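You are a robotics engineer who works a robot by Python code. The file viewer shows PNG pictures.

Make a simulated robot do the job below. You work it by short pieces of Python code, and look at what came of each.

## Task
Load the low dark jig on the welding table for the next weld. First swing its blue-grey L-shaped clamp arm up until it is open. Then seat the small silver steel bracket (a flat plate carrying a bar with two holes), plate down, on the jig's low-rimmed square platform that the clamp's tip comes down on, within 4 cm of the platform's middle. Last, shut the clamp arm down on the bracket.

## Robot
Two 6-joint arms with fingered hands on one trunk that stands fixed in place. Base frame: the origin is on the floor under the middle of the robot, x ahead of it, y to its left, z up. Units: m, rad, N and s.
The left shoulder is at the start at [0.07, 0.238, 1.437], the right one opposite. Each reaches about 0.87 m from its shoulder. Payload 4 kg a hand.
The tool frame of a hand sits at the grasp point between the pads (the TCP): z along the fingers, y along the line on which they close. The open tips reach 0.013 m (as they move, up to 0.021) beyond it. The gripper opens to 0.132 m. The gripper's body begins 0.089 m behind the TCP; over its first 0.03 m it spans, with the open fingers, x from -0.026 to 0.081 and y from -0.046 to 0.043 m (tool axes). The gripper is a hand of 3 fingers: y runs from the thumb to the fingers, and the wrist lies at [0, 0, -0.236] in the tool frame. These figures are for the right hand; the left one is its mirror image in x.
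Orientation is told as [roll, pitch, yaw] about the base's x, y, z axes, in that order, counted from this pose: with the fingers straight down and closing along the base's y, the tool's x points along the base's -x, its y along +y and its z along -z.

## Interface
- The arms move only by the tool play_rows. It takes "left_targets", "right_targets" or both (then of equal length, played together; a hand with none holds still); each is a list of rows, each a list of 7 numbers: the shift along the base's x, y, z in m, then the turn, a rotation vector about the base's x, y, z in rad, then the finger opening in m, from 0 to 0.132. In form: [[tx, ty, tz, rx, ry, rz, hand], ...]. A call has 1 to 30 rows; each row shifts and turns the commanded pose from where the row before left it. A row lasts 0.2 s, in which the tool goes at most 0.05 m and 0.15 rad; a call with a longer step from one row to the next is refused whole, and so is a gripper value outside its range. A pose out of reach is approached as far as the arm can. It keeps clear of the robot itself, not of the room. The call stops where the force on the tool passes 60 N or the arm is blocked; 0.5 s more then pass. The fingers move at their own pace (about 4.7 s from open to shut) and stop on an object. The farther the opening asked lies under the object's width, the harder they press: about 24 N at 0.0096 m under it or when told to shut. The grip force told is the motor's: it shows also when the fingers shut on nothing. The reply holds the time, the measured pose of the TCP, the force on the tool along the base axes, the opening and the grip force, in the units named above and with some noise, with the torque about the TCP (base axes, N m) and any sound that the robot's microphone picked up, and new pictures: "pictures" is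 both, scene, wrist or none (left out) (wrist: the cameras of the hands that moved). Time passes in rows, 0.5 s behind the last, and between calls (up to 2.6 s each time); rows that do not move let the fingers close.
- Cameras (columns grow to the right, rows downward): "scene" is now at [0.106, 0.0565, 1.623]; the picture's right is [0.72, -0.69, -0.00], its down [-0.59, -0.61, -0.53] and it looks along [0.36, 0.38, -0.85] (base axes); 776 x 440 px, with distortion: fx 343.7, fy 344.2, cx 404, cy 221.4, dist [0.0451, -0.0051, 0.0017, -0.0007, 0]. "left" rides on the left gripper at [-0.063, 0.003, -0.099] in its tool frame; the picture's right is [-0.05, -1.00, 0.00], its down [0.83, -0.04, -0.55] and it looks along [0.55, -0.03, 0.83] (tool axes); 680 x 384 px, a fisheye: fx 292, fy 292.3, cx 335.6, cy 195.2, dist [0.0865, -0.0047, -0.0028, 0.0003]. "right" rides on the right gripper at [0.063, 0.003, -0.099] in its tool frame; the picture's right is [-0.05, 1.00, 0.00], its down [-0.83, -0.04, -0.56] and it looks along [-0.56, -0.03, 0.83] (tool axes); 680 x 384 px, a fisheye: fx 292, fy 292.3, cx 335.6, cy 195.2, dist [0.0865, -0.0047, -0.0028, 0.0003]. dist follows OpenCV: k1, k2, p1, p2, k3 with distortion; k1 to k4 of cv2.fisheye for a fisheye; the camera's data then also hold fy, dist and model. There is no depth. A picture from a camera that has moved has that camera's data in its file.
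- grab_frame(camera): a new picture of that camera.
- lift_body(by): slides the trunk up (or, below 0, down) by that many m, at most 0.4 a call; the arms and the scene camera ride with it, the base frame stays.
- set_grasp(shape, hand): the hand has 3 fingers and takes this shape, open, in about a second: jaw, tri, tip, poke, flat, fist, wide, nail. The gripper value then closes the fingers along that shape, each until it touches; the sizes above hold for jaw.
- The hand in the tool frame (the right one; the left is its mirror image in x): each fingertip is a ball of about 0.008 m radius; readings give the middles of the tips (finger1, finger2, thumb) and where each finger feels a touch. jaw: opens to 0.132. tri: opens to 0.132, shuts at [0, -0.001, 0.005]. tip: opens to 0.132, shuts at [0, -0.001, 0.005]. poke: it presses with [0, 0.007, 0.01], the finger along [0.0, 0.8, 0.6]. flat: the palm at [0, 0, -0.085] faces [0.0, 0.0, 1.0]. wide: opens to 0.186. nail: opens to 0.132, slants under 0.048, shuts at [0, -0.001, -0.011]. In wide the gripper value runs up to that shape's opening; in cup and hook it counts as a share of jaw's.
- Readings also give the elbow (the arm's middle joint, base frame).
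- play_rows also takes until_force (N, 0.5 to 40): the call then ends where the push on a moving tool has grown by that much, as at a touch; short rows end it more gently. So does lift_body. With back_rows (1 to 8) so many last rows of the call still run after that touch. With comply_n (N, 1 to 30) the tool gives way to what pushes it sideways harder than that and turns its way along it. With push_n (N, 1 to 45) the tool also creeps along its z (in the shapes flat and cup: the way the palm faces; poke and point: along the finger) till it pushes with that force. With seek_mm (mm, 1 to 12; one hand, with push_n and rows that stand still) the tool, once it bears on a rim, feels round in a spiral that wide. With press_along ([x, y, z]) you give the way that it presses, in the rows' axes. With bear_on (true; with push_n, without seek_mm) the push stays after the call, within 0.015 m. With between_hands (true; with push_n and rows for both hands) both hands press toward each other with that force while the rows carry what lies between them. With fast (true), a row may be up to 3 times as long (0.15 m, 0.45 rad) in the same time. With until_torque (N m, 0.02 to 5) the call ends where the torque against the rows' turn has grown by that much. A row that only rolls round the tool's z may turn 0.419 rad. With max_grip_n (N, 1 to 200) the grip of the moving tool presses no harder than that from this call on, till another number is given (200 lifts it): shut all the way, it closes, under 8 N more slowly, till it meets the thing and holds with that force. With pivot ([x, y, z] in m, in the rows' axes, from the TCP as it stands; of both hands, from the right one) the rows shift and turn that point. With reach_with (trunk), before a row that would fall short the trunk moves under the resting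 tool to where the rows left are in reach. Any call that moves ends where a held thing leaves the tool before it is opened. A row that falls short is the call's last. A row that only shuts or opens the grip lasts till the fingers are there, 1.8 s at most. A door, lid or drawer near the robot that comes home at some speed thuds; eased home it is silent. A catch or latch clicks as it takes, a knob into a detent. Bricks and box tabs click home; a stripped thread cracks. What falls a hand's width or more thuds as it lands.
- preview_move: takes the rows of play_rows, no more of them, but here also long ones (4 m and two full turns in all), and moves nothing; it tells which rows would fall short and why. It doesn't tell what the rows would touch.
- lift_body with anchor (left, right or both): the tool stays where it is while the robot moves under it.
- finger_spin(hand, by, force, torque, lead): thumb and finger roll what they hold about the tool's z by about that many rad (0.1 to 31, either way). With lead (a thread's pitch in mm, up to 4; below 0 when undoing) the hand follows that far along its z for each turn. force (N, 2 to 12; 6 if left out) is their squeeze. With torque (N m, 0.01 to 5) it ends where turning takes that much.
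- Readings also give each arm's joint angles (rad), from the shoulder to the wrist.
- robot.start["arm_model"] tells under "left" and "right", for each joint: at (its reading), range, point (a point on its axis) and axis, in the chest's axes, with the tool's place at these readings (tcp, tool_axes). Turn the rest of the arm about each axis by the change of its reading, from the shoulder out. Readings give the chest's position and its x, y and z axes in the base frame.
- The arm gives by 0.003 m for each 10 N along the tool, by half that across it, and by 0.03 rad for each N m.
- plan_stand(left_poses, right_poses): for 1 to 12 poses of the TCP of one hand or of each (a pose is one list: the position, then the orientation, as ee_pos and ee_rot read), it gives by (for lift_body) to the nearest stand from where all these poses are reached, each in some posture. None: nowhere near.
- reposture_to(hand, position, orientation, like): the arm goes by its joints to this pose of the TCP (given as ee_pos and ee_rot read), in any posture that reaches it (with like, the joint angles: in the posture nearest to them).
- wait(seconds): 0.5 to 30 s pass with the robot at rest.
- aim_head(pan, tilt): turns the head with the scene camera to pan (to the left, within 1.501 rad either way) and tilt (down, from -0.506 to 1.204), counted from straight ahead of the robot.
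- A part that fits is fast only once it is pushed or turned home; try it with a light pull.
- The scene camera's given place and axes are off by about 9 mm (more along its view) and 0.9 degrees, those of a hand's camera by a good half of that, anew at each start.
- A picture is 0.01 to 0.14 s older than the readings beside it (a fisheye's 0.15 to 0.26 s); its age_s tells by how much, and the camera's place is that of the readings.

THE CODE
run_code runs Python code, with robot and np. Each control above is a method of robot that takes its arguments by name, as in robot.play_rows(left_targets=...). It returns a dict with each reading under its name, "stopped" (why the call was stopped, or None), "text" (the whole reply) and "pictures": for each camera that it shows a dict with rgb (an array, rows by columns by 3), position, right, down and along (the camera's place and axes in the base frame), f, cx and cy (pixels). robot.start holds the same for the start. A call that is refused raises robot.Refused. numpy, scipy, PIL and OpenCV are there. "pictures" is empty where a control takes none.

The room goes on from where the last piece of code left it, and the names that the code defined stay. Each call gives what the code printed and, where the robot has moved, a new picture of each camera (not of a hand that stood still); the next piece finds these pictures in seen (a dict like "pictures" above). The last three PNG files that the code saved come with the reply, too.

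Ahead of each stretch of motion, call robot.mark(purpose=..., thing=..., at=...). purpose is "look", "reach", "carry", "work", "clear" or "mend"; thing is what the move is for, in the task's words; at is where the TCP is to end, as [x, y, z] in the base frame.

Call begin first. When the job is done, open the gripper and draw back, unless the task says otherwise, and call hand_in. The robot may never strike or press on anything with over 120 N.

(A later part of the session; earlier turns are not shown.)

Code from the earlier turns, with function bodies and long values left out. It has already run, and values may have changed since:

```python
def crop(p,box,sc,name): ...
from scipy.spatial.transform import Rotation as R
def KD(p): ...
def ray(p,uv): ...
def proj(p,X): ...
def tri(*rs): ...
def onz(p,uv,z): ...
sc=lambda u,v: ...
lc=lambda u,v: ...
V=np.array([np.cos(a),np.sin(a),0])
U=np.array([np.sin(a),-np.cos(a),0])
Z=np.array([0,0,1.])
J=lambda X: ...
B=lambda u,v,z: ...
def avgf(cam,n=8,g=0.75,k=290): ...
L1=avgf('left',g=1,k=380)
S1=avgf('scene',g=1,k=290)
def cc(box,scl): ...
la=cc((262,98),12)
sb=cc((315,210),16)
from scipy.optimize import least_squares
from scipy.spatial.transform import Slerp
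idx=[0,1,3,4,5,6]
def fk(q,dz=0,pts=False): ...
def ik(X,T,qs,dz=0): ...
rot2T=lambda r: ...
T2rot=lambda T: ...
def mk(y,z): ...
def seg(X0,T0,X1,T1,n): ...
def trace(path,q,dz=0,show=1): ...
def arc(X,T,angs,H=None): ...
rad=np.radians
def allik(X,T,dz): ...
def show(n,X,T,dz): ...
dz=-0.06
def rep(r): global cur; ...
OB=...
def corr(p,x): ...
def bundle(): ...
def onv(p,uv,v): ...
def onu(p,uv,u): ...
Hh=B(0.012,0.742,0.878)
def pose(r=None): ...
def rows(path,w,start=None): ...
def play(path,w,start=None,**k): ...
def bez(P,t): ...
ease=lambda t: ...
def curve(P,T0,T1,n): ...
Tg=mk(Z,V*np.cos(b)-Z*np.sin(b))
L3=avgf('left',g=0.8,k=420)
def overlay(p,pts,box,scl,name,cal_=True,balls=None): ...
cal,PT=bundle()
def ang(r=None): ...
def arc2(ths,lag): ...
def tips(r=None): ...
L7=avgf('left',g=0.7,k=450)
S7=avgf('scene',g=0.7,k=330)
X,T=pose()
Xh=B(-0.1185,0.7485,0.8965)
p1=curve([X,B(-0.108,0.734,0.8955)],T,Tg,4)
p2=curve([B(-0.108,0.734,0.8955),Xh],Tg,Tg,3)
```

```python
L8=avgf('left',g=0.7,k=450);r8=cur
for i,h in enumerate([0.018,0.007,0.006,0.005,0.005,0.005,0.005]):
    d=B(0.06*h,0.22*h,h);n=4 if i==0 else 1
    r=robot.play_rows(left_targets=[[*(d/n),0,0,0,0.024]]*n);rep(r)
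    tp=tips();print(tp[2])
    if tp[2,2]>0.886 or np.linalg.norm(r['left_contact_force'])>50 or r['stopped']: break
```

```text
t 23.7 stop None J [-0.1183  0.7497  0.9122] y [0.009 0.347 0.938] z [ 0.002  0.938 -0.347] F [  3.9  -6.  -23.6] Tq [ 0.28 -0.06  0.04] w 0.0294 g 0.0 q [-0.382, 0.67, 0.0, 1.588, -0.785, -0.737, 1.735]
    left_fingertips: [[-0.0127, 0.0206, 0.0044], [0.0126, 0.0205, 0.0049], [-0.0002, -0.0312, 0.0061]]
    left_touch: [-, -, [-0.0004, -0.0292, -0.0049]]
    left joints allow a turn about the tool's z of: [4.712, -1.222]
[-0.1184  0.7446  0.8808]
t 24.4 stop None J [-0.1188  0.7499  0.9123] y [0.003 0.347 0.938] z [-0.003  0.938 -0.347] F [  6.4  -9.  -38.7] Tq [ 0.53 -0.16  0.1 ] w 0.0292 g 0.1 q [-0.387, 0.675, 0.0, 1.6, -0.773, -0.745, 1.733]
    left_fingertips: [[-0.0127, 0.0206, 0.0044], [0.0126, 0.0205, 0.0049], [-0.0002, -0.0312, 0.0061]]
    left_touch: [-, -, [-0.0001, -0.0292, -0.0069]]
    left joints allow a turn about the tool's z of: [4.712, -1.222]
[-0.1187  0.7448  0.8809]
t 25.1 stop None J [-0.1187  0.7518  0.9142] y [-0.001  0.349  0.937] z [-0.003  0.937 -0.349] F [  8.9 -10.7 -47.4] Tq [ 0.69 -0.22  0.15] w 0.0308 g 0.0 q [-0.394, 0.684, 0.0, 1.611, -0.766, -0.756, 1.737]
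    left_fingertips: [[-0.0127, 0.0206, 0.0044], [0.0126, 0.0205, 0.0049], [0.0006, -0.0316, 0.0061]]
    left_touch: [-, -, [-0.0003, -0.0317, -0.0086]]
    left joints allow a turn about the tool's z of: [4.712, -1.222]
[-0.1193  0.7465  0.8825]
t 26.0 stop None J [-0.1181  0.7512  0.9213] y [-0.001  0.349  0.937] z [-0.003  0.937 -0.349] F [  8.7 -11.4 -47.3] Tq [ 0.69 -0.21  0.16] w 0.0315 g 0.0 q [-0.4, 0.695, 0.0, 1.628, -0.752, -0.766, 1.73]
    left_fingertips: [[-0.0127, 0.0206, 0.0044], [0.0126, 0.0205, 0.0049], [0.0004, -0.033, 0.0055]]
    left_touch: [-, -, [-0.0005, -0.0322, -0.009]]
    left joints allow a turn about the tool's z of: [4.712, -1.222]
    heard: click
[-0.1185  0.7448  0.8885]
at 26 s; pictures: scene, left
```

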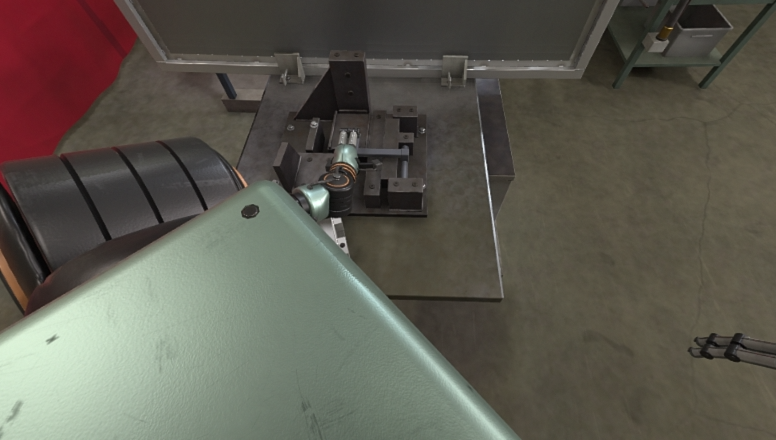

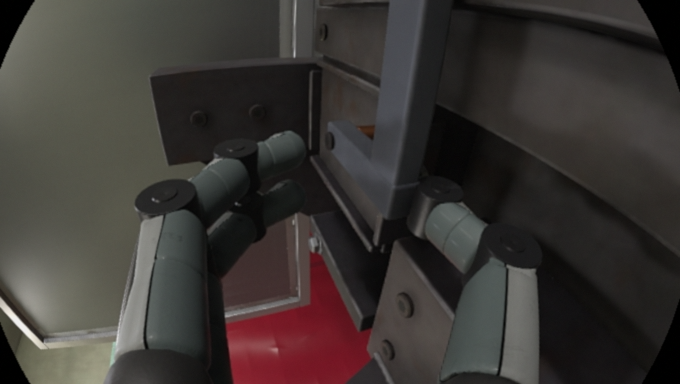

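```python
Xc=B(-0.1154,0.7558,0.9406);Tc=pose()[1]   # commanded pose, leading the measured one under load
def state():
    X,T=pose();F=J(np.array(cur['left_contact_force']));tp=tips()[2];d=tp-J(Hh)
    a_=np.arctan2(d[2],-d[0]);t=np.array([np.sin(a_),0,np.cos(a_)]);rr=np.array([-np.cos(a_),0,np.sin(a_)])
    print('  thumb ang %.1f r %.4f v %.4f | Ft %.1f Fr %.1f Fv %.1f | hand roll %.1f'%(np.degrees(a_),np.hypot(d[0],d[2]),tp[1],F@t,F@rr,F[1],np.degrees(np.arctan2(T[:,1]@U,T[2,1]))))
def swing(deg,n,w=0.024,extra=np.zeros(3),roll=None,**k):
    global Xc,Tc
    ts=np.arange(1,n+1)/n;roll=deg if roll is None else roll
    path=[(arc(Xc+extra*t,Tc,[rad(deg*t)])[0][0],arc(Xc,Tc,[rad(roll*t)])[0][1]) for t in ts]
    r=play(path,w,start=(Xc,Tc),**k);Xc,Tc=path[-1];state();return r
state()
robot.mark(purpose='work',thing='clamp arm',at=arc(Xc,Tc,[rad(80)])[0][0].tolist())
r=swing(16,7,extra=B(0.0025,-0.001,0))
```

```text
thumb ang 4.6 r 0.1309 v 0.7448 | Ft -46.5 Fr -12.5 Fv -11.4 | hand roll -0.1
t 29.1 stop None J [-0.0949  0.7567  0.9659] y [0.27  0.338 0.902] z [-0.095  0.941 -0.325] F [ -2.9  -2.3 -10.9] Tq [ 0.03  0.06 -0.03] w 0.0213 g 0.0 q [-0.311, 0.663, 0.0, 1.73, -0.66, -0.953, 1.26]
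    left_fingertips: [[-0.0115, 0.0215, 0.0055], [0.0126, 0.0205, 0.0049], [-0.0003, -0.007, -0.0014]]
    left_touch: [[-0.0086, 0.015, 0.007], -, [-0.0025, -0.0019, -0.0029]]
    left joints allow a turn about the tool's z of: [4.189, -1.745]
  thumb ang 37.1 r 0.1358 v 0.7530 | Ft -10.5 Fr -4.2 Fv -2.3 | hand roll 16.7
at 29 s; pictures: scene, left
```

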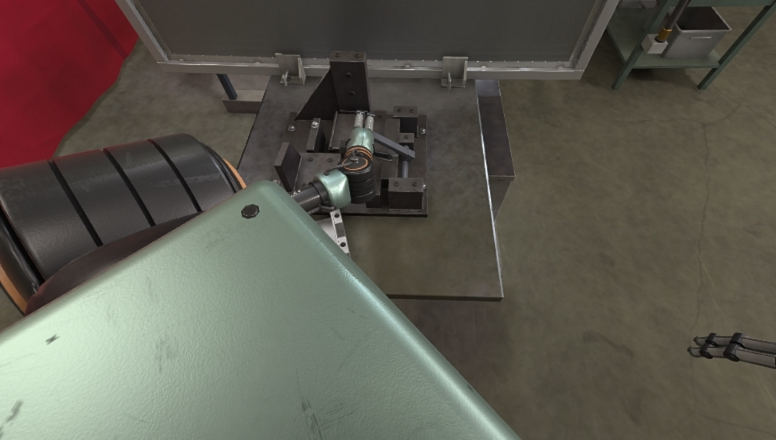

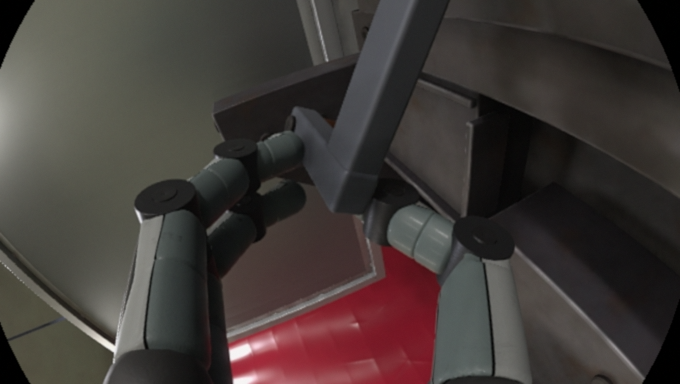

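```python
X,T=pose();Xc=X+B(0.001,0.001,0.004);Tc=T
d=J(Xc-Hh);d[1]=0;d/=np.linalg.norm(d)
r=swing(42,21,roll=56,extra=B(*(-0.005*d))+B(0,-0.003,0),until_force=15)
```

```text
t 33.8 stop None J [-0.0018  0.7527  1.0155] y [0.901 0.332 0.279] z [-0.316  0.943 -0.103] F [-1.9  1.7 -0.4] Tq [ 0.   -0.01  0.  ] w 0.025 g 0.0 q [0.033, 0.23, 0.0, 1.552, -1.218, -1.1, 0.216]
    left_fingertips: [[-0.0123, 0.021, 0.0048], [0.0126, 0.0205, 0.0049], [0.0002, -0.0211, 0.004]]
    left_touch: [-, -, [-0.0024, -0.0144, 0.0011]]
    left joints allow a turn about the tool's z of: [3.142, -2.793]
  thumb ang 75.4 r 0.1358 v 0.7495 | Ft -1.9 Fr 0.1 Fv 1.7 | hand roll 72.8
at 34 s; pictures: scene, left
```

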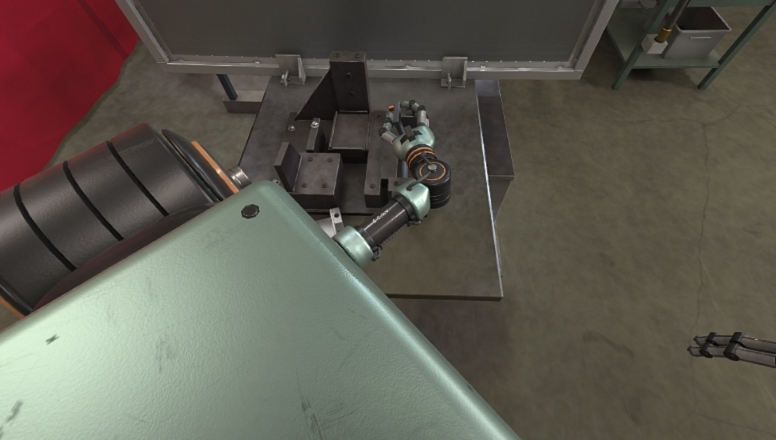

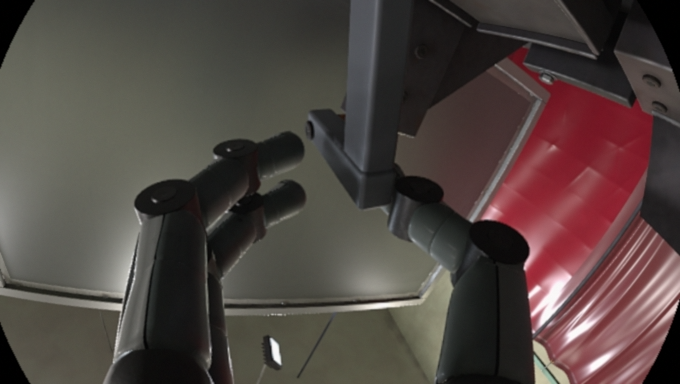

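```python
L9=avgf('left',g=0.7,k=450);r9=cur
Xc,Tc=pose()
d=J(Xc-Hh);d[1]=0;d/=np.linalg.norm(d)
n=22;ts=np.arange(1,n+1)/n
path=[(arc(Xc+B(*(-0.005*d))*min(1,3*t),Tc,[rad(44*t)])[0][0],arc(Xc,Tc,[rad(36*t)])[0][1]) for t in ts]
r=play(path,0.024,until_force=6);state()
```

```text
t 37.9 stop stopped in row 18 (left hand): the force on the tool changed by as much as was asked; the commanded pose now lies on the row's line, as far along as the tool got J [0.0664 0.753  0.9982] y [ 0.928  0.336 -0.159] z [-0.331  0.942  0.056] F [-6.4  0.9  0.1] Tq [ 0.04  0.04 -0.02] w 0.0258 g 0.1 q [0.236, 0.061, 0.0, 1.154, -1.665, -1.112, 0.072]
    left_fingertips: [[-0.0123, 0.021, 0.0048], [0.0126, 0.0205, 0.0049], [0.0004, -0.0232, 0.0041]]
    left_touch: [-, -, [0.0003, -0.0156, 0.0016]]
    left joints allow a turn about the tool's z of: [2.967, -2.793]
    stopped in row 18 (left hand): the force on the tool changed by as much as was asked; the commanded pose now lies on the row's line, as far along as the tool got
  thumb ang 104.2 r 0.1285 v 0.7490 | Ft -6.3 Fr -1.5 Fv 0.9 | hand roll 99.7
at 38 s; pictures: scene, left
```

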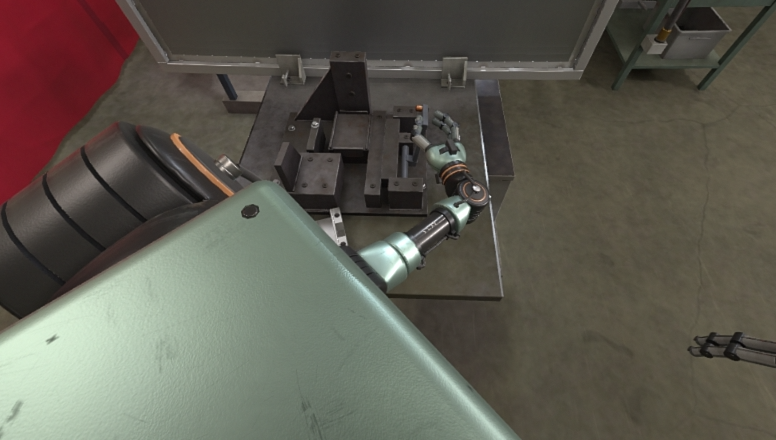

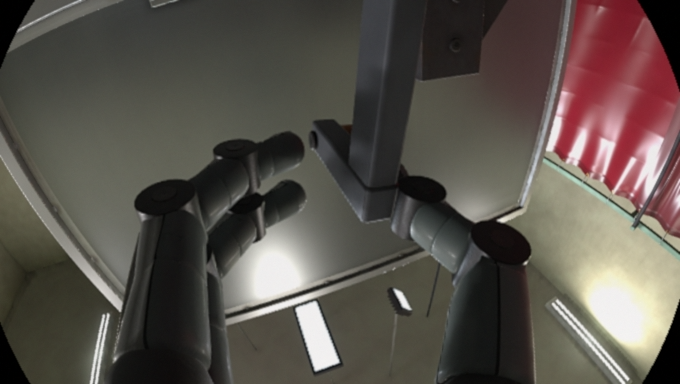

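```python
L10=avgf('left',g=0.7,k=450);S10=avgf('scene',g=0.8,k=320);r10=cur
Xo,To=pose()
L1c=corr(L1,cal)
tA=onz(L1c,la(308,210),.8372);tB=onz(L1c,la(1162,665),.8372);tC=onz(L1c,la(1070,803),.8372);tD=onz(L1c,la(232,345),.8372)
p1_=onz(L1c,la(120,542),.7996);p2_=onz(L1c,la(888,935),.7996)
for x in (tA,tB,tC,tD,p1_,p2_):print(J(x))
bl=(tA-tB)+(p1_-p2_);bl/=np.linalg.norm(bl);bw=np.cross(bl,Z)
print('len',np.linalg.norm(tA-tB),np.linalg.norm(p1_-p2_),'w',(tA-p1_)@bw,(tB-p2_)@bw,(tB-tC)@bw,'ang',np.degrees(np.arctan2(-bl@U,bl@V)))
wall=(tA+tB)/2-0.0215*bw;print('wall',J(wall))
al=rad(14)
Tb=mk(-bw,-bl*np.sin(al)-Z*np.cos(al));Xb=np.r_[wall[:2],0.8215]-0.004*Tb[:,2]
Tp=mk(U,V*np.sin(al)-Z*np.cos(al));Xp=B(-0.160,0.8424,0.898)-0.004*Tp[:,2]
qn=np.array(cur['left_joint angles'])
Xw=Xo-0.06*To[:,2]-0.006*To[:,1];qw,e=ik(Xw,To,qn,dz);print(qw,e)
Xbp=Xb+[0,0,0.07]
show('prepick',Xbp,Tb,dz);show('pick',Xb,Tb,dz);show('place',Xp,Tp,dz);show('preplace',Xp+[0,0,.04],Tp,dz)
qb=[q for q in allik(Xbp,Tb,dz) if q[5]<0][0]
for t in np.linspace(0,1,11):
    X,T,P=fk(qw+(qb-qw)*t,dz,True);print(round(t,1),J(X),J(T[:,2]),'cam',J(X+T@[-.075,0,-.095]))
crop(S10,(310,90,490,260),7,'a.png')
```

```text
[-0.1498  0.6058  0.8372]
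[-0.1072  0.4805  0.8372]
[-0.1308  0.4719  0.8372]
[-0.1708  0.5993  0.8372]
[-0.2207  0.5828  0.7996]
[-0.1789  0.4555  0.7996]
len 0.1323762052115773 0.13401118314763757 w 0.0745814386707041 0.07582855079489881 0.025045415859368286 ang 18.464986188353258
wall [-0.1489  0.5363  0.8372]
[ 0.1312 -0.0478  0.      1.2758 -1.756  -1.1459  0.045 ] 4.917362923899536e-10
prepick -0.06 []
pick -0.06 [[-0.42, 0.98, 1.55, -1.93, 1.27, -0.57], [-0.42, 0.98, 1.55, 1.21, -1.27, 2.57]]
place -0.06 [[0.52, 0.82, 0.68, -2.49, 1.18, 1.75], [0.52, 0.82, 0.68, 0.65, -1.18, -1.39]]
preplace -0.06 [[0.46, 0.88, 0.85, -2.44, 1.29, 1.82], [0.46, 0.88, 0.85, 0.7, -1.29, -1.32]]
Traceback (most recent call last):
  File "code29", line 18, in <module>
    qb=[q for q in allik(Xbp,Tb,dz) if q[5]<0][0]
       ~~~~~~~~~~~~~~~~~~~~~~~~~~~~~~~~~~~~~~~^^^
IndexError: list index out of range
at 38 s; pictures: none, as the robot has not moved
```

```python
qpick=[q for q in allik(Xb,Tb,dz) if q[5]<0][0];qplace=[q for q in allik(Xp,Tp,dz) if q[5]<0][0]
for dz_ in [-0.06,-0.03]:
  for du in [0,0.03,0.06,0.1]:
    print(dz_,du,[(h,ik(Xb+du*U+h*Z,Tb,qpick,dz_)[0][1].round(2).item(),round(float(ik(Xb+du*U+h*Z,Tb,qpick,dz_)[1]),3)) for h in [0.02,0.04,0.06,0.08,0.1,0.12]])
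show('place',Xp,Tp,-0.03)
print(cur['chest position'])
crop(S10,(310,90,490,260),7,'a.png')
```

```text
-0.06 0 [(0.02, 1.07, 0.0), (0.04, 1.19, 0.0), (0.06, 1.37, 0.0), (0.08, 1.57, 0.006), (0.1, 1.57, 0.016), (0.12, 1.57, 0.025)]
-0.06 0.03 [(0.02, 0.96, 0.0), (0.04, 1.05, 0.0), (0.06, 1.16, 0.0), (0.08, 1.31, 0.0), (0.1, 1.57, 0.003), (0.12, 1.57, 0.012)]
-0.06 0.06 [(0.02, 0.86, 0.0), (0.04, 0.93, 0.0), (0.06, 1.01, 0.0), (0.08, 1.1, 0.0), (0.1, 1.22, 0.0), (0.12, 1.41, 0.0)]
-0.06 0.1 [(0.02, 0.72, 0.0), (0.04, 0.78, 0.0), (0.06, 0.83, 0.0), (0.08, 0.9, 0.0), (0.1, 0.96, 0.0), (0.12, 1.04, 0.0)]
-0.03 0 [(0.02, 0.94, 0.0), (0.04, 1.02, 0.0), (0.06, 1.12, 0.0), (0.08, 1.26, 0.0), (0.1, 1.57, 0.001), (0.12, 1.57, 0.011)]
-0.03 0.03 [(0.02, 0.85, 0.0), (0.04, 0.92, 0.0), (0.06, 1.0, 0.0), (0.08, 1.1, 0.0), (0.1, 1.23, 0.0), (0.12, 1.45, 0.0)]
-0.03 0.06 [(0.02, 0.77, 0.0), (0.04, 0.83, 0.0), (0.06, 0.89, 0.0), (0.08, 0.97, 0.0), (0.1, 1.05, 0.0), (0.12, 1.16, 0.0)]
-0.03 0.1 [(0.02, 0.65, 0.0), (0.04, 0.7, 0.0), (0.06, 0.75, 0.0), (0.08, 0.8, 0.0), (0.1, 0.86, 0.0), (0.12, 0.93, 0.0)]
place -0.03 [[0.61, 0.77, 0.48, -2.54, 1.07, 1.67], [0.61, 0.77, 0.48, 0.6, -1.07, -1.47]]
[0.0029, 0.0014, 1.3772]
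at 38 s; pictures: a.png
```

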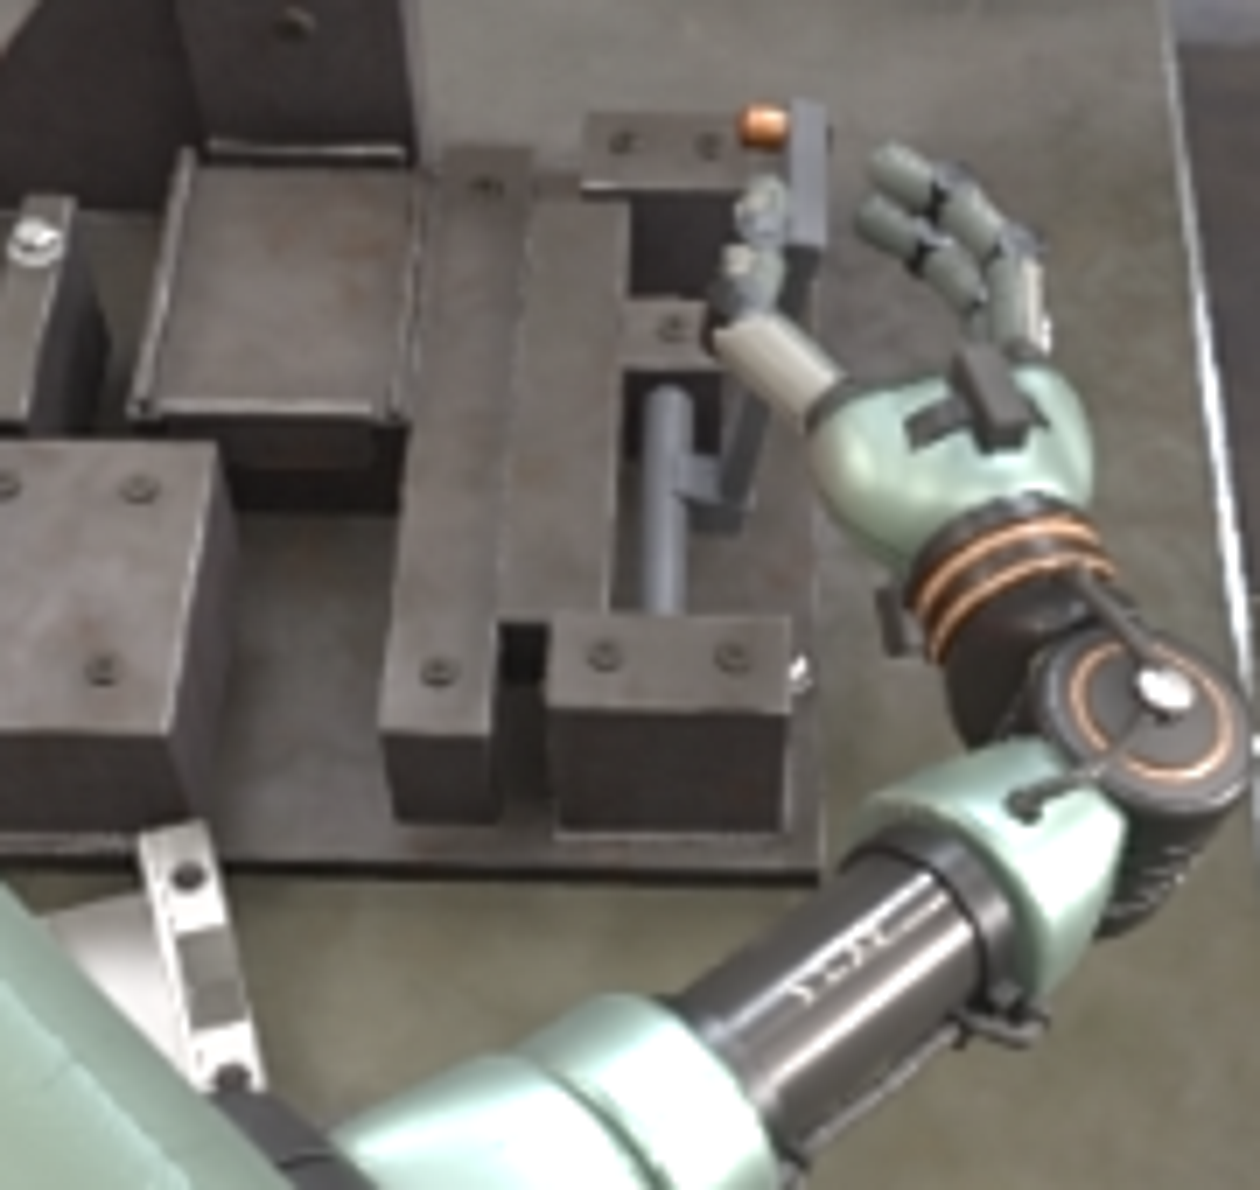

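```python
BOX={'big':(-.262,-.157,.612,.748,.888),'leftwall':(-.285,-.255,.612,.748,.96),'long':(-.087,-.044,.62,.97,.877),'mid':(-.046,-.006,.66,.92,.88),'near':(-.025,.062,.62,.666,.898),'far':(-.008,.034,.783,.82,.899),
'base':(-.37,.08,.612,1.0,.808),'upright':(-.2,-.09,.92,.98,1.08),'sidewall':(-.247,-.229,.745,.868,.903),'plat':(-.195,-.094,.766,.918,.881),'clampA':(.02,.052,.727,.752,.94),'clampB':(.035,.066,.727,.80,1.012),'table':(-.5,.26,.4,1.2,.7945)}
HP=np.array([[x,y,z] for x,y,z in [(-.012,.03,.005),(.012,.03,.005),(0,-.03,.005),(-.02,.06,-.04),(.02,.06,-.04),(0,-.06,-.04),(-.068,.012,-.1),(-.068,-.008,-.1),(.035,.02,-.1),(0,.04,-.1),(0,-.04,-.1)]])
def clr(X,T,pts=HP,boxes=BOX):
    best=(9,'')
    for p in pts:
        j=J(X+T@p)
        for k,(u0,u1,v0,v1,z1) in boxes.items():
            d=np.linalg.norm([max(u0-j[0],0,j[0]-u1),max(v0-j[1],0,j[1]-v1),max(0,j[2]-z1)])
            best=min(best,(round(float(d),3),k))
    return best
def check(path,q,pts=HP,boxes=BOX,start=None):
    rw=np.array(rows(path,0,start))
    for i,(X,T) in enumerate(path):
        q,e=ik(X,T,q,dz);print(i,J(X).round(3),q[idx].round(2),round(e,4),clr(X,T,pts,boxes),np.linalg.norm(rw[i,:3]).round(3),np.linalg.norm(rw[i,3:6]).round(3))
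    return q
Xbp=Xb+[0,0,0.042]
qb,e=ik(Xbp,Tb,qpick,dz)
n=26;ts=np.arange(1,n+1)/n
sl=Slerp([0,1],R.from_matrix([To,Tb]));print(np.degrees(R.from_matrix(Tb@To.T).magnitude()))
P=[Xw,B(0.10,0.58,0.99),B(-0.12,0.53,0.93),Xbp]
path=[(Xo-0.008*To[:,2]-0.005*To[:,1],To),(Xo-0.03*To[:,2]-0.007*To[:,1],To),(Xw,To)]+[(bez(P,t),sl(t).as_matrix()) for t in ts]
check(path,qn)
print(robot.preview_move(left_targets=rows(path,0.03))['text'])
```

```text
175.25372029989066
0 [0.064 0.744 0.999] [ 0.21  0.05  1.18 -1.67 -1.11  0.07] 0.0 (0.0, 'clampB') 0.009 0.0
1 [0.07  0.722 0.998] [ 0.17  0.01  1.23 -1.7  -1.13  0.05] 0.0 (0.01, 'clampB') 0.022 0.0
2 [0.081 0.694 0.996] [ 0.13 -0.05  1.28 -1.76 -1.15  0.04] 0.0 (0.038, 'clampB') 0.03 0.0
3 [0.082 0.682 0.995] [ 0.04 -0.05  1.39 -1.76 -1.04 -0.04] 0.0 (0.048, 'clampB') 0.013 0.118
4 [0.081 0.669 0.994] [-0.05 -0.04  1.5  -1.74 -0.94 -0.13] 0.0 (0.057, 'clampB') 0.012 0.118
5 [0.078 0.657 0.992] [-0.14 -0.03  1.6  -1.7  -0.84 -0.23] 0.0 (0.066, 'clampB') 0.012 0.118
6 [0.074 0.646 0.989] [-0.22  0.    1.69 -1.64 -0.75 -0.33] 0.0 (0.075, 'clampB') 0.012 0.118
7 [0.068 0.636 0.987] [-0.3   0.05  1.77 -1.55 -0.67 -0.44] 0.0 (0.069, 'near') 0.012 0.118
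8 [0.061 0.625 0.984] [-0.38  0.11  1.85 -1.43 -0.6  -0.55] 0.0 (0.062, 'near') 0.013 0.118
9 [0.053 0.616 0.98 ] [-0.45  0.19  1.92 -1.29 -0.55 -0.67] 0.0 (0.056, 'near') 0.013 0.118
10 [0.043 0.607 0.977] [-0.52  0.29  1.97 -1.14 -0.52 -0.78] 0.0 (0.053, 'near') 0.014 0.118
11 [0.033 0.598 0.972] [-0.59  0.41  2.02 -1.01 -0.5  -0.85] 0.0 (0.054, 'near') 0.014 0.118
12 [0.021 0.591 0.968] [-0.66  0.54  2.05 -0.9  -0.49 -0.89] 0.0 (0.056, 'near') 0.014 0.118
13 [0.009 0.583 0.963] [-0.74  0.7   2.08 -0.83 -0.49 -0.87] 0.0 (0.06, 'near') 0.015 0.118
14 [-0.003  0.576  0.958] [-0.83  0.88  2.09 -0.82 -0.49 -0.78] 0.0 (0.064, 'near') 0.015 0.118
15 [-0.016  0.57   0.953] [-0.93  1.09  2.1  -0.86 -0.51 -0.62] 0.0 (0.069, 'near') 0.015 0.118
16 [-0.029  0.565  0.947] [-1.1   1.4   2.09 -0.97 -0.62 -0.31] 0.0 (0.073, 'near') 0.015 0.118
17 [-0.042  0.559  0.942] [-1.15  1.48  2.06 -1.02 -0.6  -0.26] 0.0111 (0.071, 'near') 0.015 0.118
18 [-0.055  0.555  0.936] [-1.15  1.48  2.01 -1.06 -0.51 -0.28] 0.0225 (0.07, 'near') 0.015 0.118
19 [-0.068  0.551  0.929] [-1.15  1.49  1.96 -1.13 -0.4  -0.25] 0.0322 (0.071, 'near') 0.015 0.118
20 [-0.081  0.547  0.923] [-1.15  1.53  1.9  -1.3  -0.29 -0.1 ] 0.0394 (0.074, 'near') 0.014 0.118
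21 [-0.093  0.544  0.916] [-1.15  1.57  1.83 -1.79 -0.18  0.37] 0.0435 (0.073, 'long') 0.014 0.118
22 [-0.104  0.541  0.91 ] [-1.12  1.6   1.77 -2.86 -0.14  1.41] 0.0435 (0.067, 'leftwall') 0.013 0.118
23 [-0.114  0.539  0.903] [-1.15  1.65  1.77 -2.86 -0.12  1.37] 0.0439 (0.059, 'leftwall') 0.013 0.118
24 [-0.124  0.538  0.896] [-1.15  1.64  1.81 -2.86 -0.02  1.3 ] 0.0507 (0.053, 'leftwall') 0.012 0.118
25 [-0.132  0.537  0.889] [-0.94  1.57  1.72 -1.2   0.53 -0.47] 0.0215 (0.05, 'leftwall') 0.011 0.118
26 [-0.139  0.537  0.882] [-0.92  1.57  1.72 -1.29  0.61 -0.45] 0.0105 (0.052, 'leftwall') 0.01 0.118
27 [-0.145  0.537  0.875] [-1.01  1.69  1.72 -1.22  0.56 -0.51] 0.0 (0.057, 'leftwall') 0.009 0.118
28 [-0.149  0.537  0.867] [-1.15  1.89  1.7  -1.01  0.48 -0.64] 0.0039 (0.06, 'big') 0.008 0.118
left hand would fall short: row 18, 19, 20, 21, 22, 23, 24, 25, 26, 27, 28, 29 (row 18: joint 1 at its end (1 is at the shoulder); short by 0.013 m and 0.105 rad; another posture of the arm reaches the last pose; with reach_with the robot looks for a place from which the rows are in reach)
left fingertips at the last pose, as now bent (base frame): [[0.267, 0.499, 0.86], [0.256, 0.478, 0.865], [0.3, 0.469, 0.864]]
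at 38 s; pictures: scene
```

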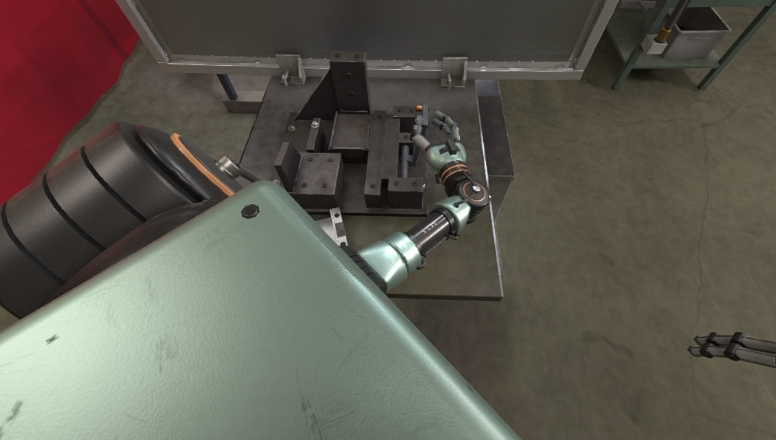

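```python
rv=R.from_matrix(Tb@To.T).as_rotvec();rv=rv*(1-2*np.pi/np.linalg.norm(rv))
n=25;ts=np.arange(1,n+1)/n
P=[Xw,B(0.085,0.56,0.985),B(-0.11,0.53,0.90),Xbp]
path=[(Xo-0.008*To[:,2]-0.005*To[:,1],To),(Xo-0.03*To[:,2]-0.007*To[:,1],To),(Xw,To)]+[(bez(P,t),R.from_rotvec(rv*t).as_matrix()@To) for t in ts]
check(path,qn)
print(robot.preview_move(left_targets=rows(path,0.03))['text'])
```

```text
0 [0.064 0.744 0.999] [ 0.21  0.05  1.18 -1.67 -1.11  0.07] 0.0 (0.0, 'clampB') 0.009 0.0
1 [0.07  0.722 0.998] [ 0.17  0.01  1.23 -1.7  -1.13  0.05] 0.0 (0.01, 'clampB') 0.022 0.0
2 [0.081 0.694 0.996] [ 0.13 -0.05  1.28 -1.76 -1.15  0.04] 0.0 (0.038, 'clampB') 0.03 0.0
3 [0.08  0.679 0.994] [ 0.17 -0.09  1.21 -1.78 -1.27  0.14] 0.0 (0.049, 'clampB') 0.016 0.129
4 [0.078 0.664 0.992] [ 0.22 -0.12  1.14 -1.79 -1.39  0.22] 0.0 (0.055, 'clampB') 0.015 0.129
5 [0.074 0.65  0.989] [ 0.26 -0.14  1.08 -1.77 -1.5   0.31] 0.0 (0.061, 'clampB') 0.015 0.129
6 [0.069 0.638 0.985] [ 0.31 -0.15  1.02 -1.73 -1.61  0.4 ] 0.0 (0.068, 'clampB') 0.014 0.129
7 [0.062 0.626 0.981] [ 0.35 -0.15  0.97 -1.67 -1.71  0.49] 0.0 (0.075, 'clampB') 0.014 0.129
8 [0.054 0.615 0.977] [ 0.38 -0.15  0.94 -1.61 -1.8   0.58] 0.0 (0.074, 'near') 0.014 0.129
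9 [0.045 0.605 0.972] [ 0.4  -0.14  0.92 -1.53 -1.87  0.67] 0.0 (0.073, 'near') 0.014 0.129
10 [0.035 0.595 0.967] [ 0.42 -0.13  0.92 -1.44 -1.94  0.75] 0.0 (0.07, 'near') 0.015 0.129
11 [0.024 0.587 0.961] [ 0.43 -0.1   0.94 -1.35 -2.    0.83] 0.0 (0.066, 'near') 0.015 0.129
12 [0.013 0.579 0.955] [ 0.39 -0.09  1.03 -1.28 -2.01  0.89] 0.0108 (0.063, 'near') 0.015 0.129
13 [0.001 0.572 0.949] [ 0.34 -0.06  1.11 -1.2  -2.01  0.96] 0.0234 (0.059, 'near') 0.015 0.129
14 [-0.012  0.566  0.943] [ 0.3  -0.04  1.18 -1.11 -2.01  1.05] 0.0353 (0.056, 'near') 0.015 0.129
15 [-0.024  0.56   0.937] [ 0.27 -0.01  1.23 -1.01 -2.01  1.15] 0.0463 (0.05, 'near') 0.015 0.129
16 [-0.037  0.555  0.93 ] [ 0.25  0.03  1.26 -0.9  -2.01  1.26] 0.0561 (0.042, 'near') 0.015 0.129
17 [-0.05   0.551  0.924] [ 0.23  0.09  1.27 -0.75 -2.01  1.39] 0.0642 (0.041, 'near') 0.015 0.129
18 [-0.063  0.547  0.917] [ 0.22  0.16  1.28 -0.56 -2.01  1.52] 0.0698 (0.043, 'near') 0.015 0.129
19 [-0.075  0.544  0.911] [ 0.18  0.26  1.34 -0.3  -2.01  1.67] 0.0716 (0.046, 'near') 0.014 0.129
20 [-0.087  0.541  0.904] [-0.02  0.57  1.63  0.37 -2.01  2.  ] 0.0621 (0.049, 'near') 0.014 0.129
21 [-0.099  0.539  0.898] [-0.05  0.64  1.64  0.55 -2.01  2.14] 0.0423 (0.052, 'near') 0.013 0.129
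22 [-0.11   0.538  0.892] [-0.05  0.68  1.62  0.63 -2.01  2.24] 0.0211 (0.062, 'big') 0.012 0.129
23 [-0.12   0.537  0.887] [-0.04  0.7   1.59  0.69 -2.    2.32] 0.0 (0.06, 'big') 0.012 0.129
24 [-0.129  0.536  0.881] [-0.14  0.81  1.62  0.88 -1.84  2.44] 0.0 (0.059, 'big') 0.011 0.129
25 [-0.137  0.536  0.876] [-0.26  0.94  1.64  1.06 -1.65  2.54] 0.0 (0.06, 'big') 0.009 0.129
26 [-0.144  0.537  0.872] [-0.4   1.06  1.66  1.22 -1.42  2.62] 0.0 (0.062, 'big') 0.008 0.129
27 [-0.149  0.537  0.867] [-0.55  1.2   1.68  1.39 -1.16  2.67] 0.0 (0.06, 'big') 0.007 0.129
left hand would fall short: row 13, 14, 15, 16, 17, 18, 19, 20, 21, 22, 23, 24, 25, 26, 27, 28 (row 13: joint 5 at its end (1 is at the shoulder); short by 0.01 m and 0.087 rad; another posture of the arm reaches the last pose; with reach_with the robot looks for a place from which the rows are in reach)
left fingertips at the last pose, as now bent (base frame): [[0.267, 0.499, 0.859], [0.256, 0.478, 0.865], [0.3, 0.469, 0.863]]
at 38 s; pictures: scene
```

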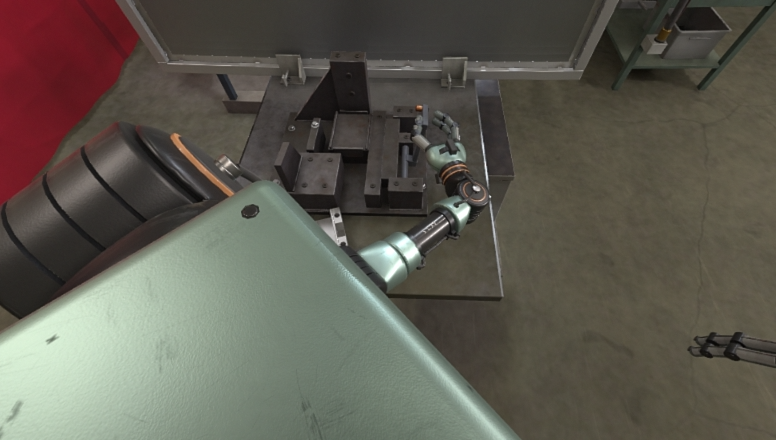

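```python
def swtw(T0,T1,sign):
    ax=np.cross(T0[:,2],T1[:,2]);an=np.arctan2(np.linalg.norm(ax),T0[:,2]@T1[:,2]);ax=ax/np.linalg.norm(ax)*an
    tw=R.from_matrix((R.from_rotvec(ax).as_matrix()@T0).T@T1).as_rotvec()[2]
    if sign and np.sign(tw)!=sign: tw+=sign*2*np.pi
    print('swing',np.degrees(an),'twist',np.degrees(tw))
    return lambda t,t2=None:R.from_rotvec(ax*t).as_matrix()@T0@R.from_rotvec([0,0,tw*(t if t2 is None else t2)]).as_matrix()
f=swtw(To,Tb,-1)
n=26;ts=np.arange(1,n+1)/n
P=[Xw,B(0.085,0.56,0.98),B(-0.07,0.53,0.88),Xbp]
path=[(Xo-0.008*To[:,2]-0.005*To[:,1],To),(Xo-0.03*To[:,2]-0.007*To[:,1],To),(Xw,To)]+[(bez(P,t),f(t)) for t in ts]
check(path,qn)
print(robot.preview_move(left_targets=rows(path,0.03))['text'])
```

```text
swing 107.20308809696704 twist -188.0027036577178
0 [0.064 0.744 0.999] [ 0.21  0.05  1.18 -1.67 -1.11  0.07] 0.0 (0.0, 'clampB') 0.009 0.0
1 [0.07  0.722 0.998] [ 0.17  0.01  1.23 -1.7  -1.13  0.05] 0.0 (0.01, 'clampB') 0.022 0.0
2 [0.081 0.694 0.996] [ 0.13 -0.05  1.28 -1.76 -1.15  0.04] 0.0 (0.038, 'clampB') 0.03 0.0
3 [0.081 0.679 0.994] [ 0.08 -0.08  1.38 -1.68 -1.13  0.08] 0.0 (0.053, 'clampB') 0.015 0.145
4 [0.079 0.665 0.991] [ 0.04 -0.1   1.47 -1.61 -1.12  0.11] 0.0 (0.06, 'clampB') 0.015 0.145
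5 [0.076 0.652 0.987] [ 0.   -0.13  1.55 -1.53 -1.12  0.16] 0.0 (0.067, 'clampB') 0.014 0.145
6 [0.072 0.64  0.983] [-0.03 -0.15  1.63 -1.45 -1.13  0.2 ] 0.0 (0.074, 'near') 0.014 0.145
7 [0.067 0.628 0.979] [-0.07 -0.16  1.7  -1.36 -1.14  0.25] 0.0 (0.066, 'near') 0.013 0.145
8 [0.061 0.617 0.974] [-0.1  -0.16  1.77 -1.27 -1.16  0.31] 0.0 (0.059, 'near') 0.013 0.145
9 [0.054 0.607 0.968] [-0.12 -0.16  1.83 -1.18 -1.19  0.37] 0.0 (0.056, 'near') 0.013 0.145
10 [0.046 0.598 0.962] [-0.15 -0.15  1.88 -1.09 -1.23  0.44] 0.0 (0.055, 'near') 0.013 0.145
11 [0.038 0.59  0.956] [-0.17 -0.12  1.93 -0.99 -1.28  0.53] 0.0 (0.057, 'near') 0.014 0.145
12 [0.028 0.582 0.95 ] [-0.19 -0.08  1.98 -0.88 -1.34  0.62] 0.0 (0.061, 'near') 0.014 0.145
13 [0.018 0.575 0.944] [-0.21 -0.03  2.02 -0.77 -1.4   0.73] 0.0 (0.063, 'near') 0.014 0.145
14 [0.008 0.568 0.937] [-0.23  0.04  2.05 -0.65 -1.47  0.86] 0.0 (0.059, 'near') 0.014 0.145
15 [-0.003  0.563  0.93 ] [-0.25  0.12  2.08 -0.51 -1.53  1.01] 0.0 (0.055, 'near') 0.014 0.145
16 [-0.014  0.558  0.924] [-0.27  0.21  2.1  -0.37 -1.58  1.18] 0.0 (0.051, 'near') 0.014 0.145
17 [-0.026  0.553  0.917] [-0.29  0.31  2.11 -0.21 -1.62  1.37] 0.0 (0.048, 'near') 0.014 0.145
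18 [-0.038  0.549  0.911] [-0.31  0.43  2.11 -0.05 -1.63  1.57] 0.0 (0.051, 'near') 0.014 0.145
19 [-0.049  0.546  0.905] [-0.34  0.55  2.11  0.12 -1.62  1.77] 0.0 (0.057, 'long') 0.014 0.145
20 [-0.061  0.543  0.899] [-0.38  0.67  2.1   0.29 -1.57  1.97] 0.0 (0.056, 'long') 0.014 0.145
21 [-0.073  0.541  0.893] [-0.41  0.79  2.07  0.45 -1.51  2.15] 0.0 (0.057, 'long') 0.013 0.145
22 [-0.085  0.539  0.888] [-0.45  0.9   2.04  0.6  -1.42  2.31] 0.0 (0.062, 'long') 0.013 0.145
23 [-0.097  0.538  0.883] [-0.49  1.    2.    0.75 -1.33  2.44] 0.0 (0.059, 'big') 0.013 0.145
24 [-0.108  0.537  0.879] [-0.53  1.09  1.95  0.89 -1.24  2.53] 0.0 (0.057, 'big') 0.012 0.145
25 [-0.119  0.536  0.875] [-0.56  1.16  1.89  1.04 -1.17  2.6 ] 0.0 (0.057, 'big') 0.012 0.145
26 [-0.13   0.536  0.872] [-0.58  1.2   1.83  1.17 -1.13  2.64] 0.0 (0.06, 'big') 0.011 0.145
27 [-0.14   0.537  0.869] [-0.58  1.21  1.76  1.29 -1.12  2.66] 0.0 (0.063, 'big') 0.01 0.145
28 [-0.149  0.537  0.867] [-0.55  1.2   1.68  1.39 -1.16  2.67] 0.0 (0.06, 'big') 0.01 0.145
every row is in reach
left fingertips at the last pose, as now bent (base frame): [[0.267, 0.499, 0.859], [0.256, 0.479, 0.865], [0.3, 0.469, 0.863]]
at 38 s; pictures: scene
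```

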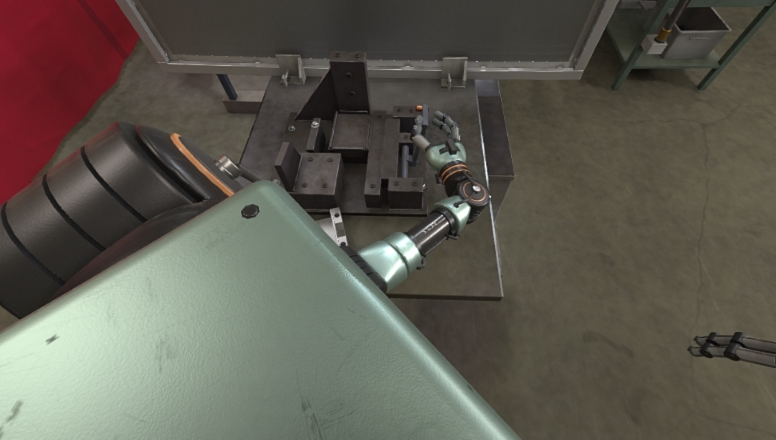

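```python
robot.mark(purpose='reach',thing='bracket',at=Xb.tolist())
r=play(path,0.032);print(J(Xbp),np.degrees(R.from_matrix(pose()[1]@Tb.T).as_rotvec()))
```

```text
t 44.2 stop None J [-0.1466  0.5375  0.8682] y [-0.953 -0.304 -0.006] z [ 0.08  -0.231 -0.97 ] F [-0.1  0.8 -0.2] Tq [0.01 0.02 0.01] w 0.0319 g 0.1 q [-0.569, 1.215, 0.0, 1.691, 1.403, -1.14, 2.669]
    left_fingertips: [[-0.0119, 0.0239, 0.0048], [0.0111, 0.0234, 0.0049], [-0.0008, -0.0251, 0.0043]]
    left joints allow a turn about the tool's z of: [5.585, -0.349]
[-0.1492  0.5373  0.8674] [-0.2887 -0.2258 -0.7727]
at 44 s; pictures: scene, left
```

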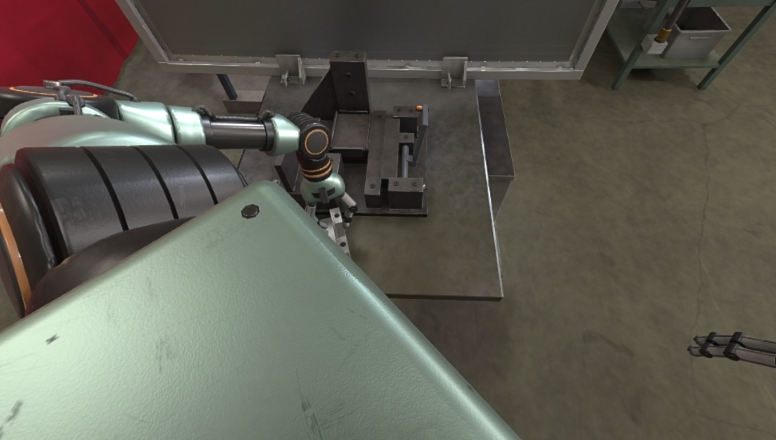

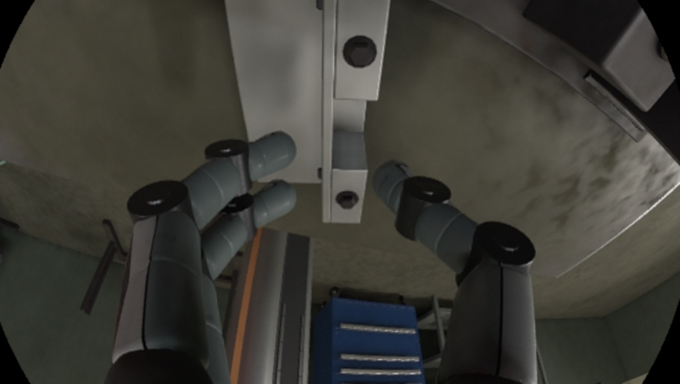

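```python
L11=avgf('left',g=0.9,k=340);r11=cur
crop(L11,(215,0,415,235),6,'a.png')
```

```text
at 44 s; pictures: a.png
```

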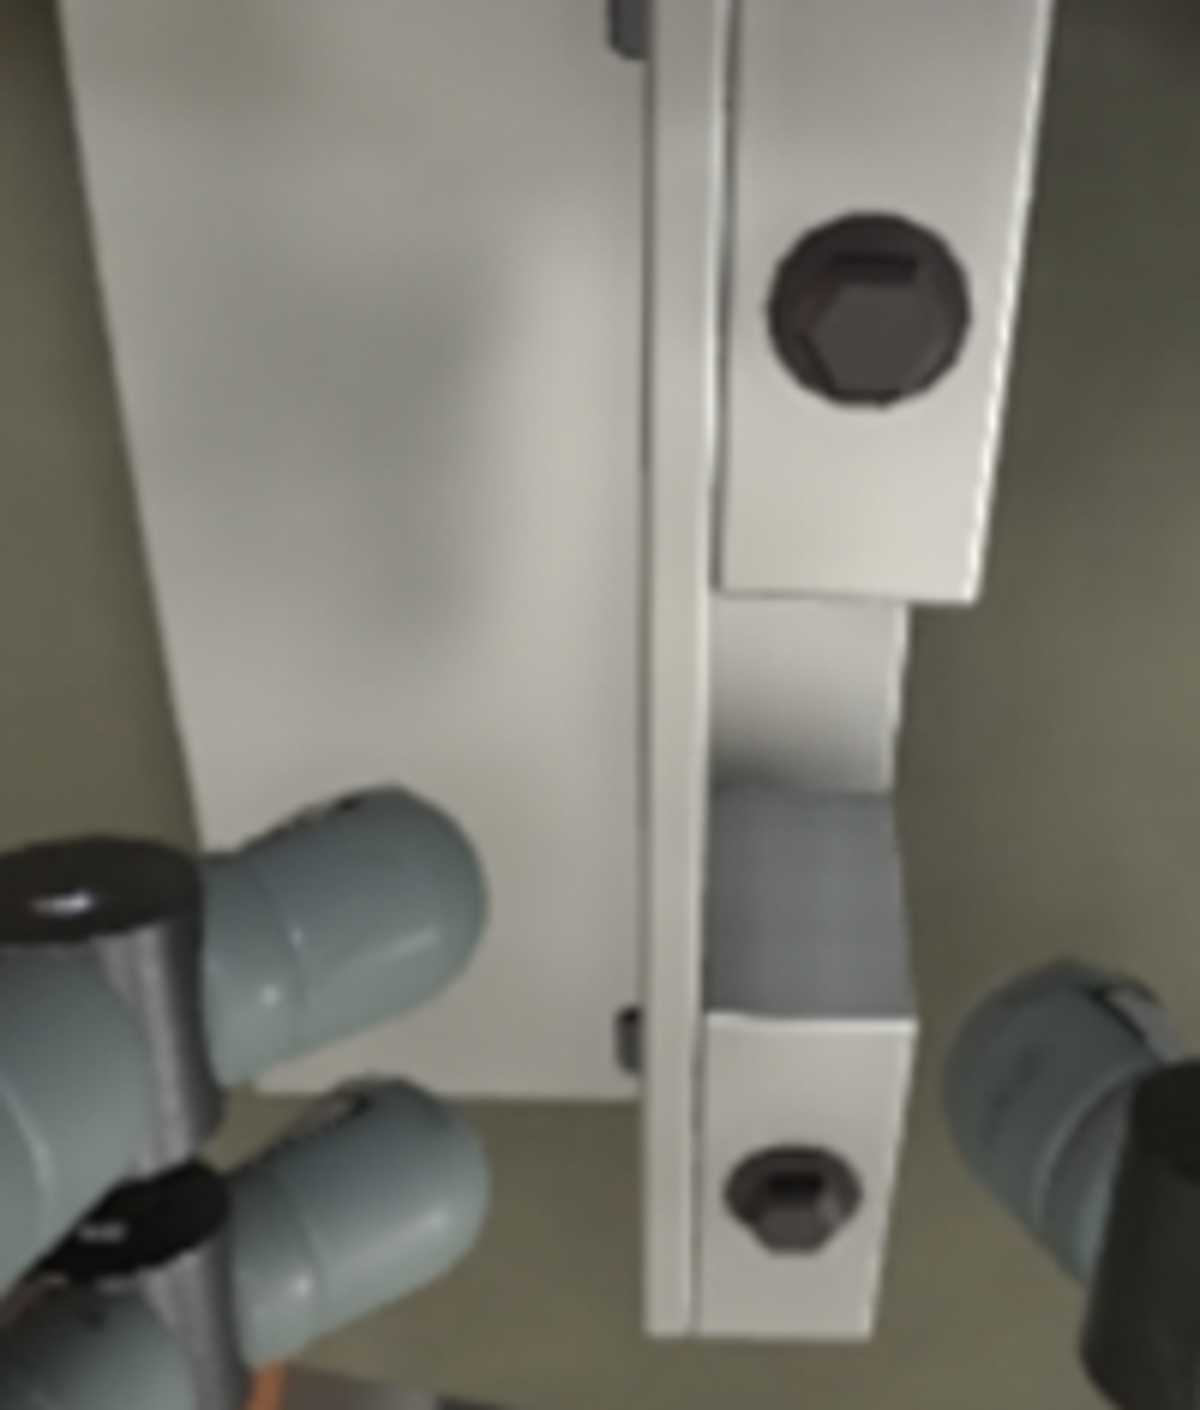

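```python
a11=cc((215,0),6)
OB['notcha'].append((L11,a11(975,604)))
OB['notchb']=[(S1,sb(540,603)),(L1,la(875,510)),(L11,a11(917,1020))]
OB['topB']=[(L1,la(1162,665)),(L11,a11(873,1339))]
OB['topC']=[(L1,la(1070,803)),(L11,a11(644,1337))]
OB['pl2']=[(L1,la(888,935)),(L11,a11(252,1095))]
OB['h1'].append((L11,a11(869,309)))
OB['h2']=[(L1,la(976,648)),(L11,a11(793,1193))]
def corr2(p,x,fr):
    q=corr(p,x)
    if fr is not None:
        q['position']=q['position']+fr[:3];Rr=R.from_rotvec(fr[3:])
        for k in ['right','down','along']: q[k]=Rr.apply(q[k])
    return q
def bundle2():
    keys=list(OB);P0=np.array([tri(*[ray(p,uv) for p,uv in OB[k]])[0] for k in keys])
    cams={id(p):p for k in keys for p,uv in OB[k]};ids=list(cams);nc=len(ids)
    obs={i:[(n,uv) for n,k in enumerate(keys) for p,uv in OB[k] if id(p)==i] for i in ids}
    def f(x):
        fr=x[12:12+6*nc].reshape(-1,6);P=x[12+6*nc:].reshape(-1,3)
        o=[x[:12]/np.array([.003,.003,.004,.005,.005,.005,.005,.005,.007,.009,.009,.009]),(fr/np.array([.0007]*3+[.002]*3)).ravel()]
        for i,ff in zip(ids,fr):
            o.append(((proj(corr2(cams[i],x,ff),P[[n for n,_ in obs[i]]])-np.array([uv for _,uv in obs[i]]))/0.5).ravel())
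        return np.concatenate(o)
    r=least_squares(f,np.r_[np.zeros(12+6*nc),P0.ravel()],loss='soft_l1',f_scale=2,x_scale=0.001)
    print('cal',r.x[:12],'rms',np.sqrt(np.mean(r.fun[12+6*nc:]**2))*.5)
    global FR;FR=dict(zip(ids,r.x[12:12+6*nc].reshape(-1,6)))
    return r.x[:12],dict(zip(keys,r.x[12+6*nc:].reshape(-1,3)))
cal,PT=bundle2()
for k in PT: print(k,J(PT[k]))
cm=lambda p:corr2(p,cal,FR.get(id(p)))
zt=np.mean([PT[k][2] for k in ['notcha','notchb','topA','topB','topC']])
w=[onz(cm(L11),a11(*uv),zt) for uv in [(653,5),(728,5),(645,1335),(692,1335)]]
bl=(w[0]+w[1]-w[2]-w[3]);bl/=np.linalg.norm(bl);bw=np.cross(bl,Z)
mid=(PT['notcha']+PT['notchb'])/2;wall=mid+bw*((np.mean(w,0)-mid)@bw)
print('zt',zt,'wall',J(wall),'thick',(w[1]-w[0])@bw,'ang',np.degrees(np.arctan2(-bl@U,bl@V)))
for k in ['topA','topB','notcha','notchb','pl1','pl2','botA']: print(k,round((PT[k]-wall)@bw,4),round((PT[k]-wall)@bl,4),round(PT[k][2]-zt,4))
```

```text
cal [ 0.0014  0.0001 -0.003  -0.0025  0.0027 -0.0013  0.0018 -0.0028  0.0093
  0.0045 -0.0029  0.0007] rms 0.3035237834933872
tip [-0.1165  0.79    0.9036]
tipc2 [-0.1094  0.7991  0.9008]
Lc [-0.1238  0.7308  0.8995]
Li [-0.1092  0.7488  0.9006]
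Ln [-0.1092  0.7305  0.9004]
s2 [-0.1803  0.7252  0.888 ]
bolt [-0.2354  0.8381  0.9027]
blkc [-0.1559  0.7485  0.8846]
s6 [-0.0048  0.6459  0.8977]
s5 [-0.0651  0.651   0.8772]
blk2c [-0.0237  0.6659  0.8933]
h1 [-0.1517  0.5845  0.8386]
notcha [-0.1355  0.5667  0.8378]
topA [-0.149   0.609   0.8393]
botA [-0.1502  0.6099  0.7976]
pl1 [-0.2187  0.5875  0.8027]
rimln [-0.1892  0.7751  0.8812]
rimlf [-0.1885  0.912   0.8827]
rimnl [-0.181   0.7715  0.8809]
wallc [-0.2266  0.8674  0.8949]
farscrew [0.0133 0.8024 0.8977]
tablec [0.2484 0.4041 0.7946]
s7 [0.0396 0.6457 0.8962]
s3 [-0.2316  0.6401  0.8857]
rimfr [-0.102   0.9174  0.8818]
rimfl [-0.1799  0.9149  0.8828]
s1 [-0.2305  0.7248  0.8881]
notchb [-0.1224  0.5282  0.8387]
topB [-0.1074  0.4855  0.8397]
topC [-0.1304  0.4776  0.8402]
pl2 [-0.1764  0.4639  0.8077]
h2 [-0.1246  0.5048  0.8404]
zt 0.8391089339081464 wall [-0.1492  0.5405  0.8382] thick 0.004398939834612948 ang 18.908991377704297
topA 0.0224 0.0647 0.0001
topB 0.0217 -0.0656 0.0006
notcha 0.0215 0.0203 -0.0013
notchb 0.0214 -0.0203 -0.0004
pl1 -0.0505 0.067 -0.0364
pl2 -0.0505 -0.0637 -0.0314
botA 0.0215 0.066 -0.0415
at 44 s; pictures: none, as the robot has not moved
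```

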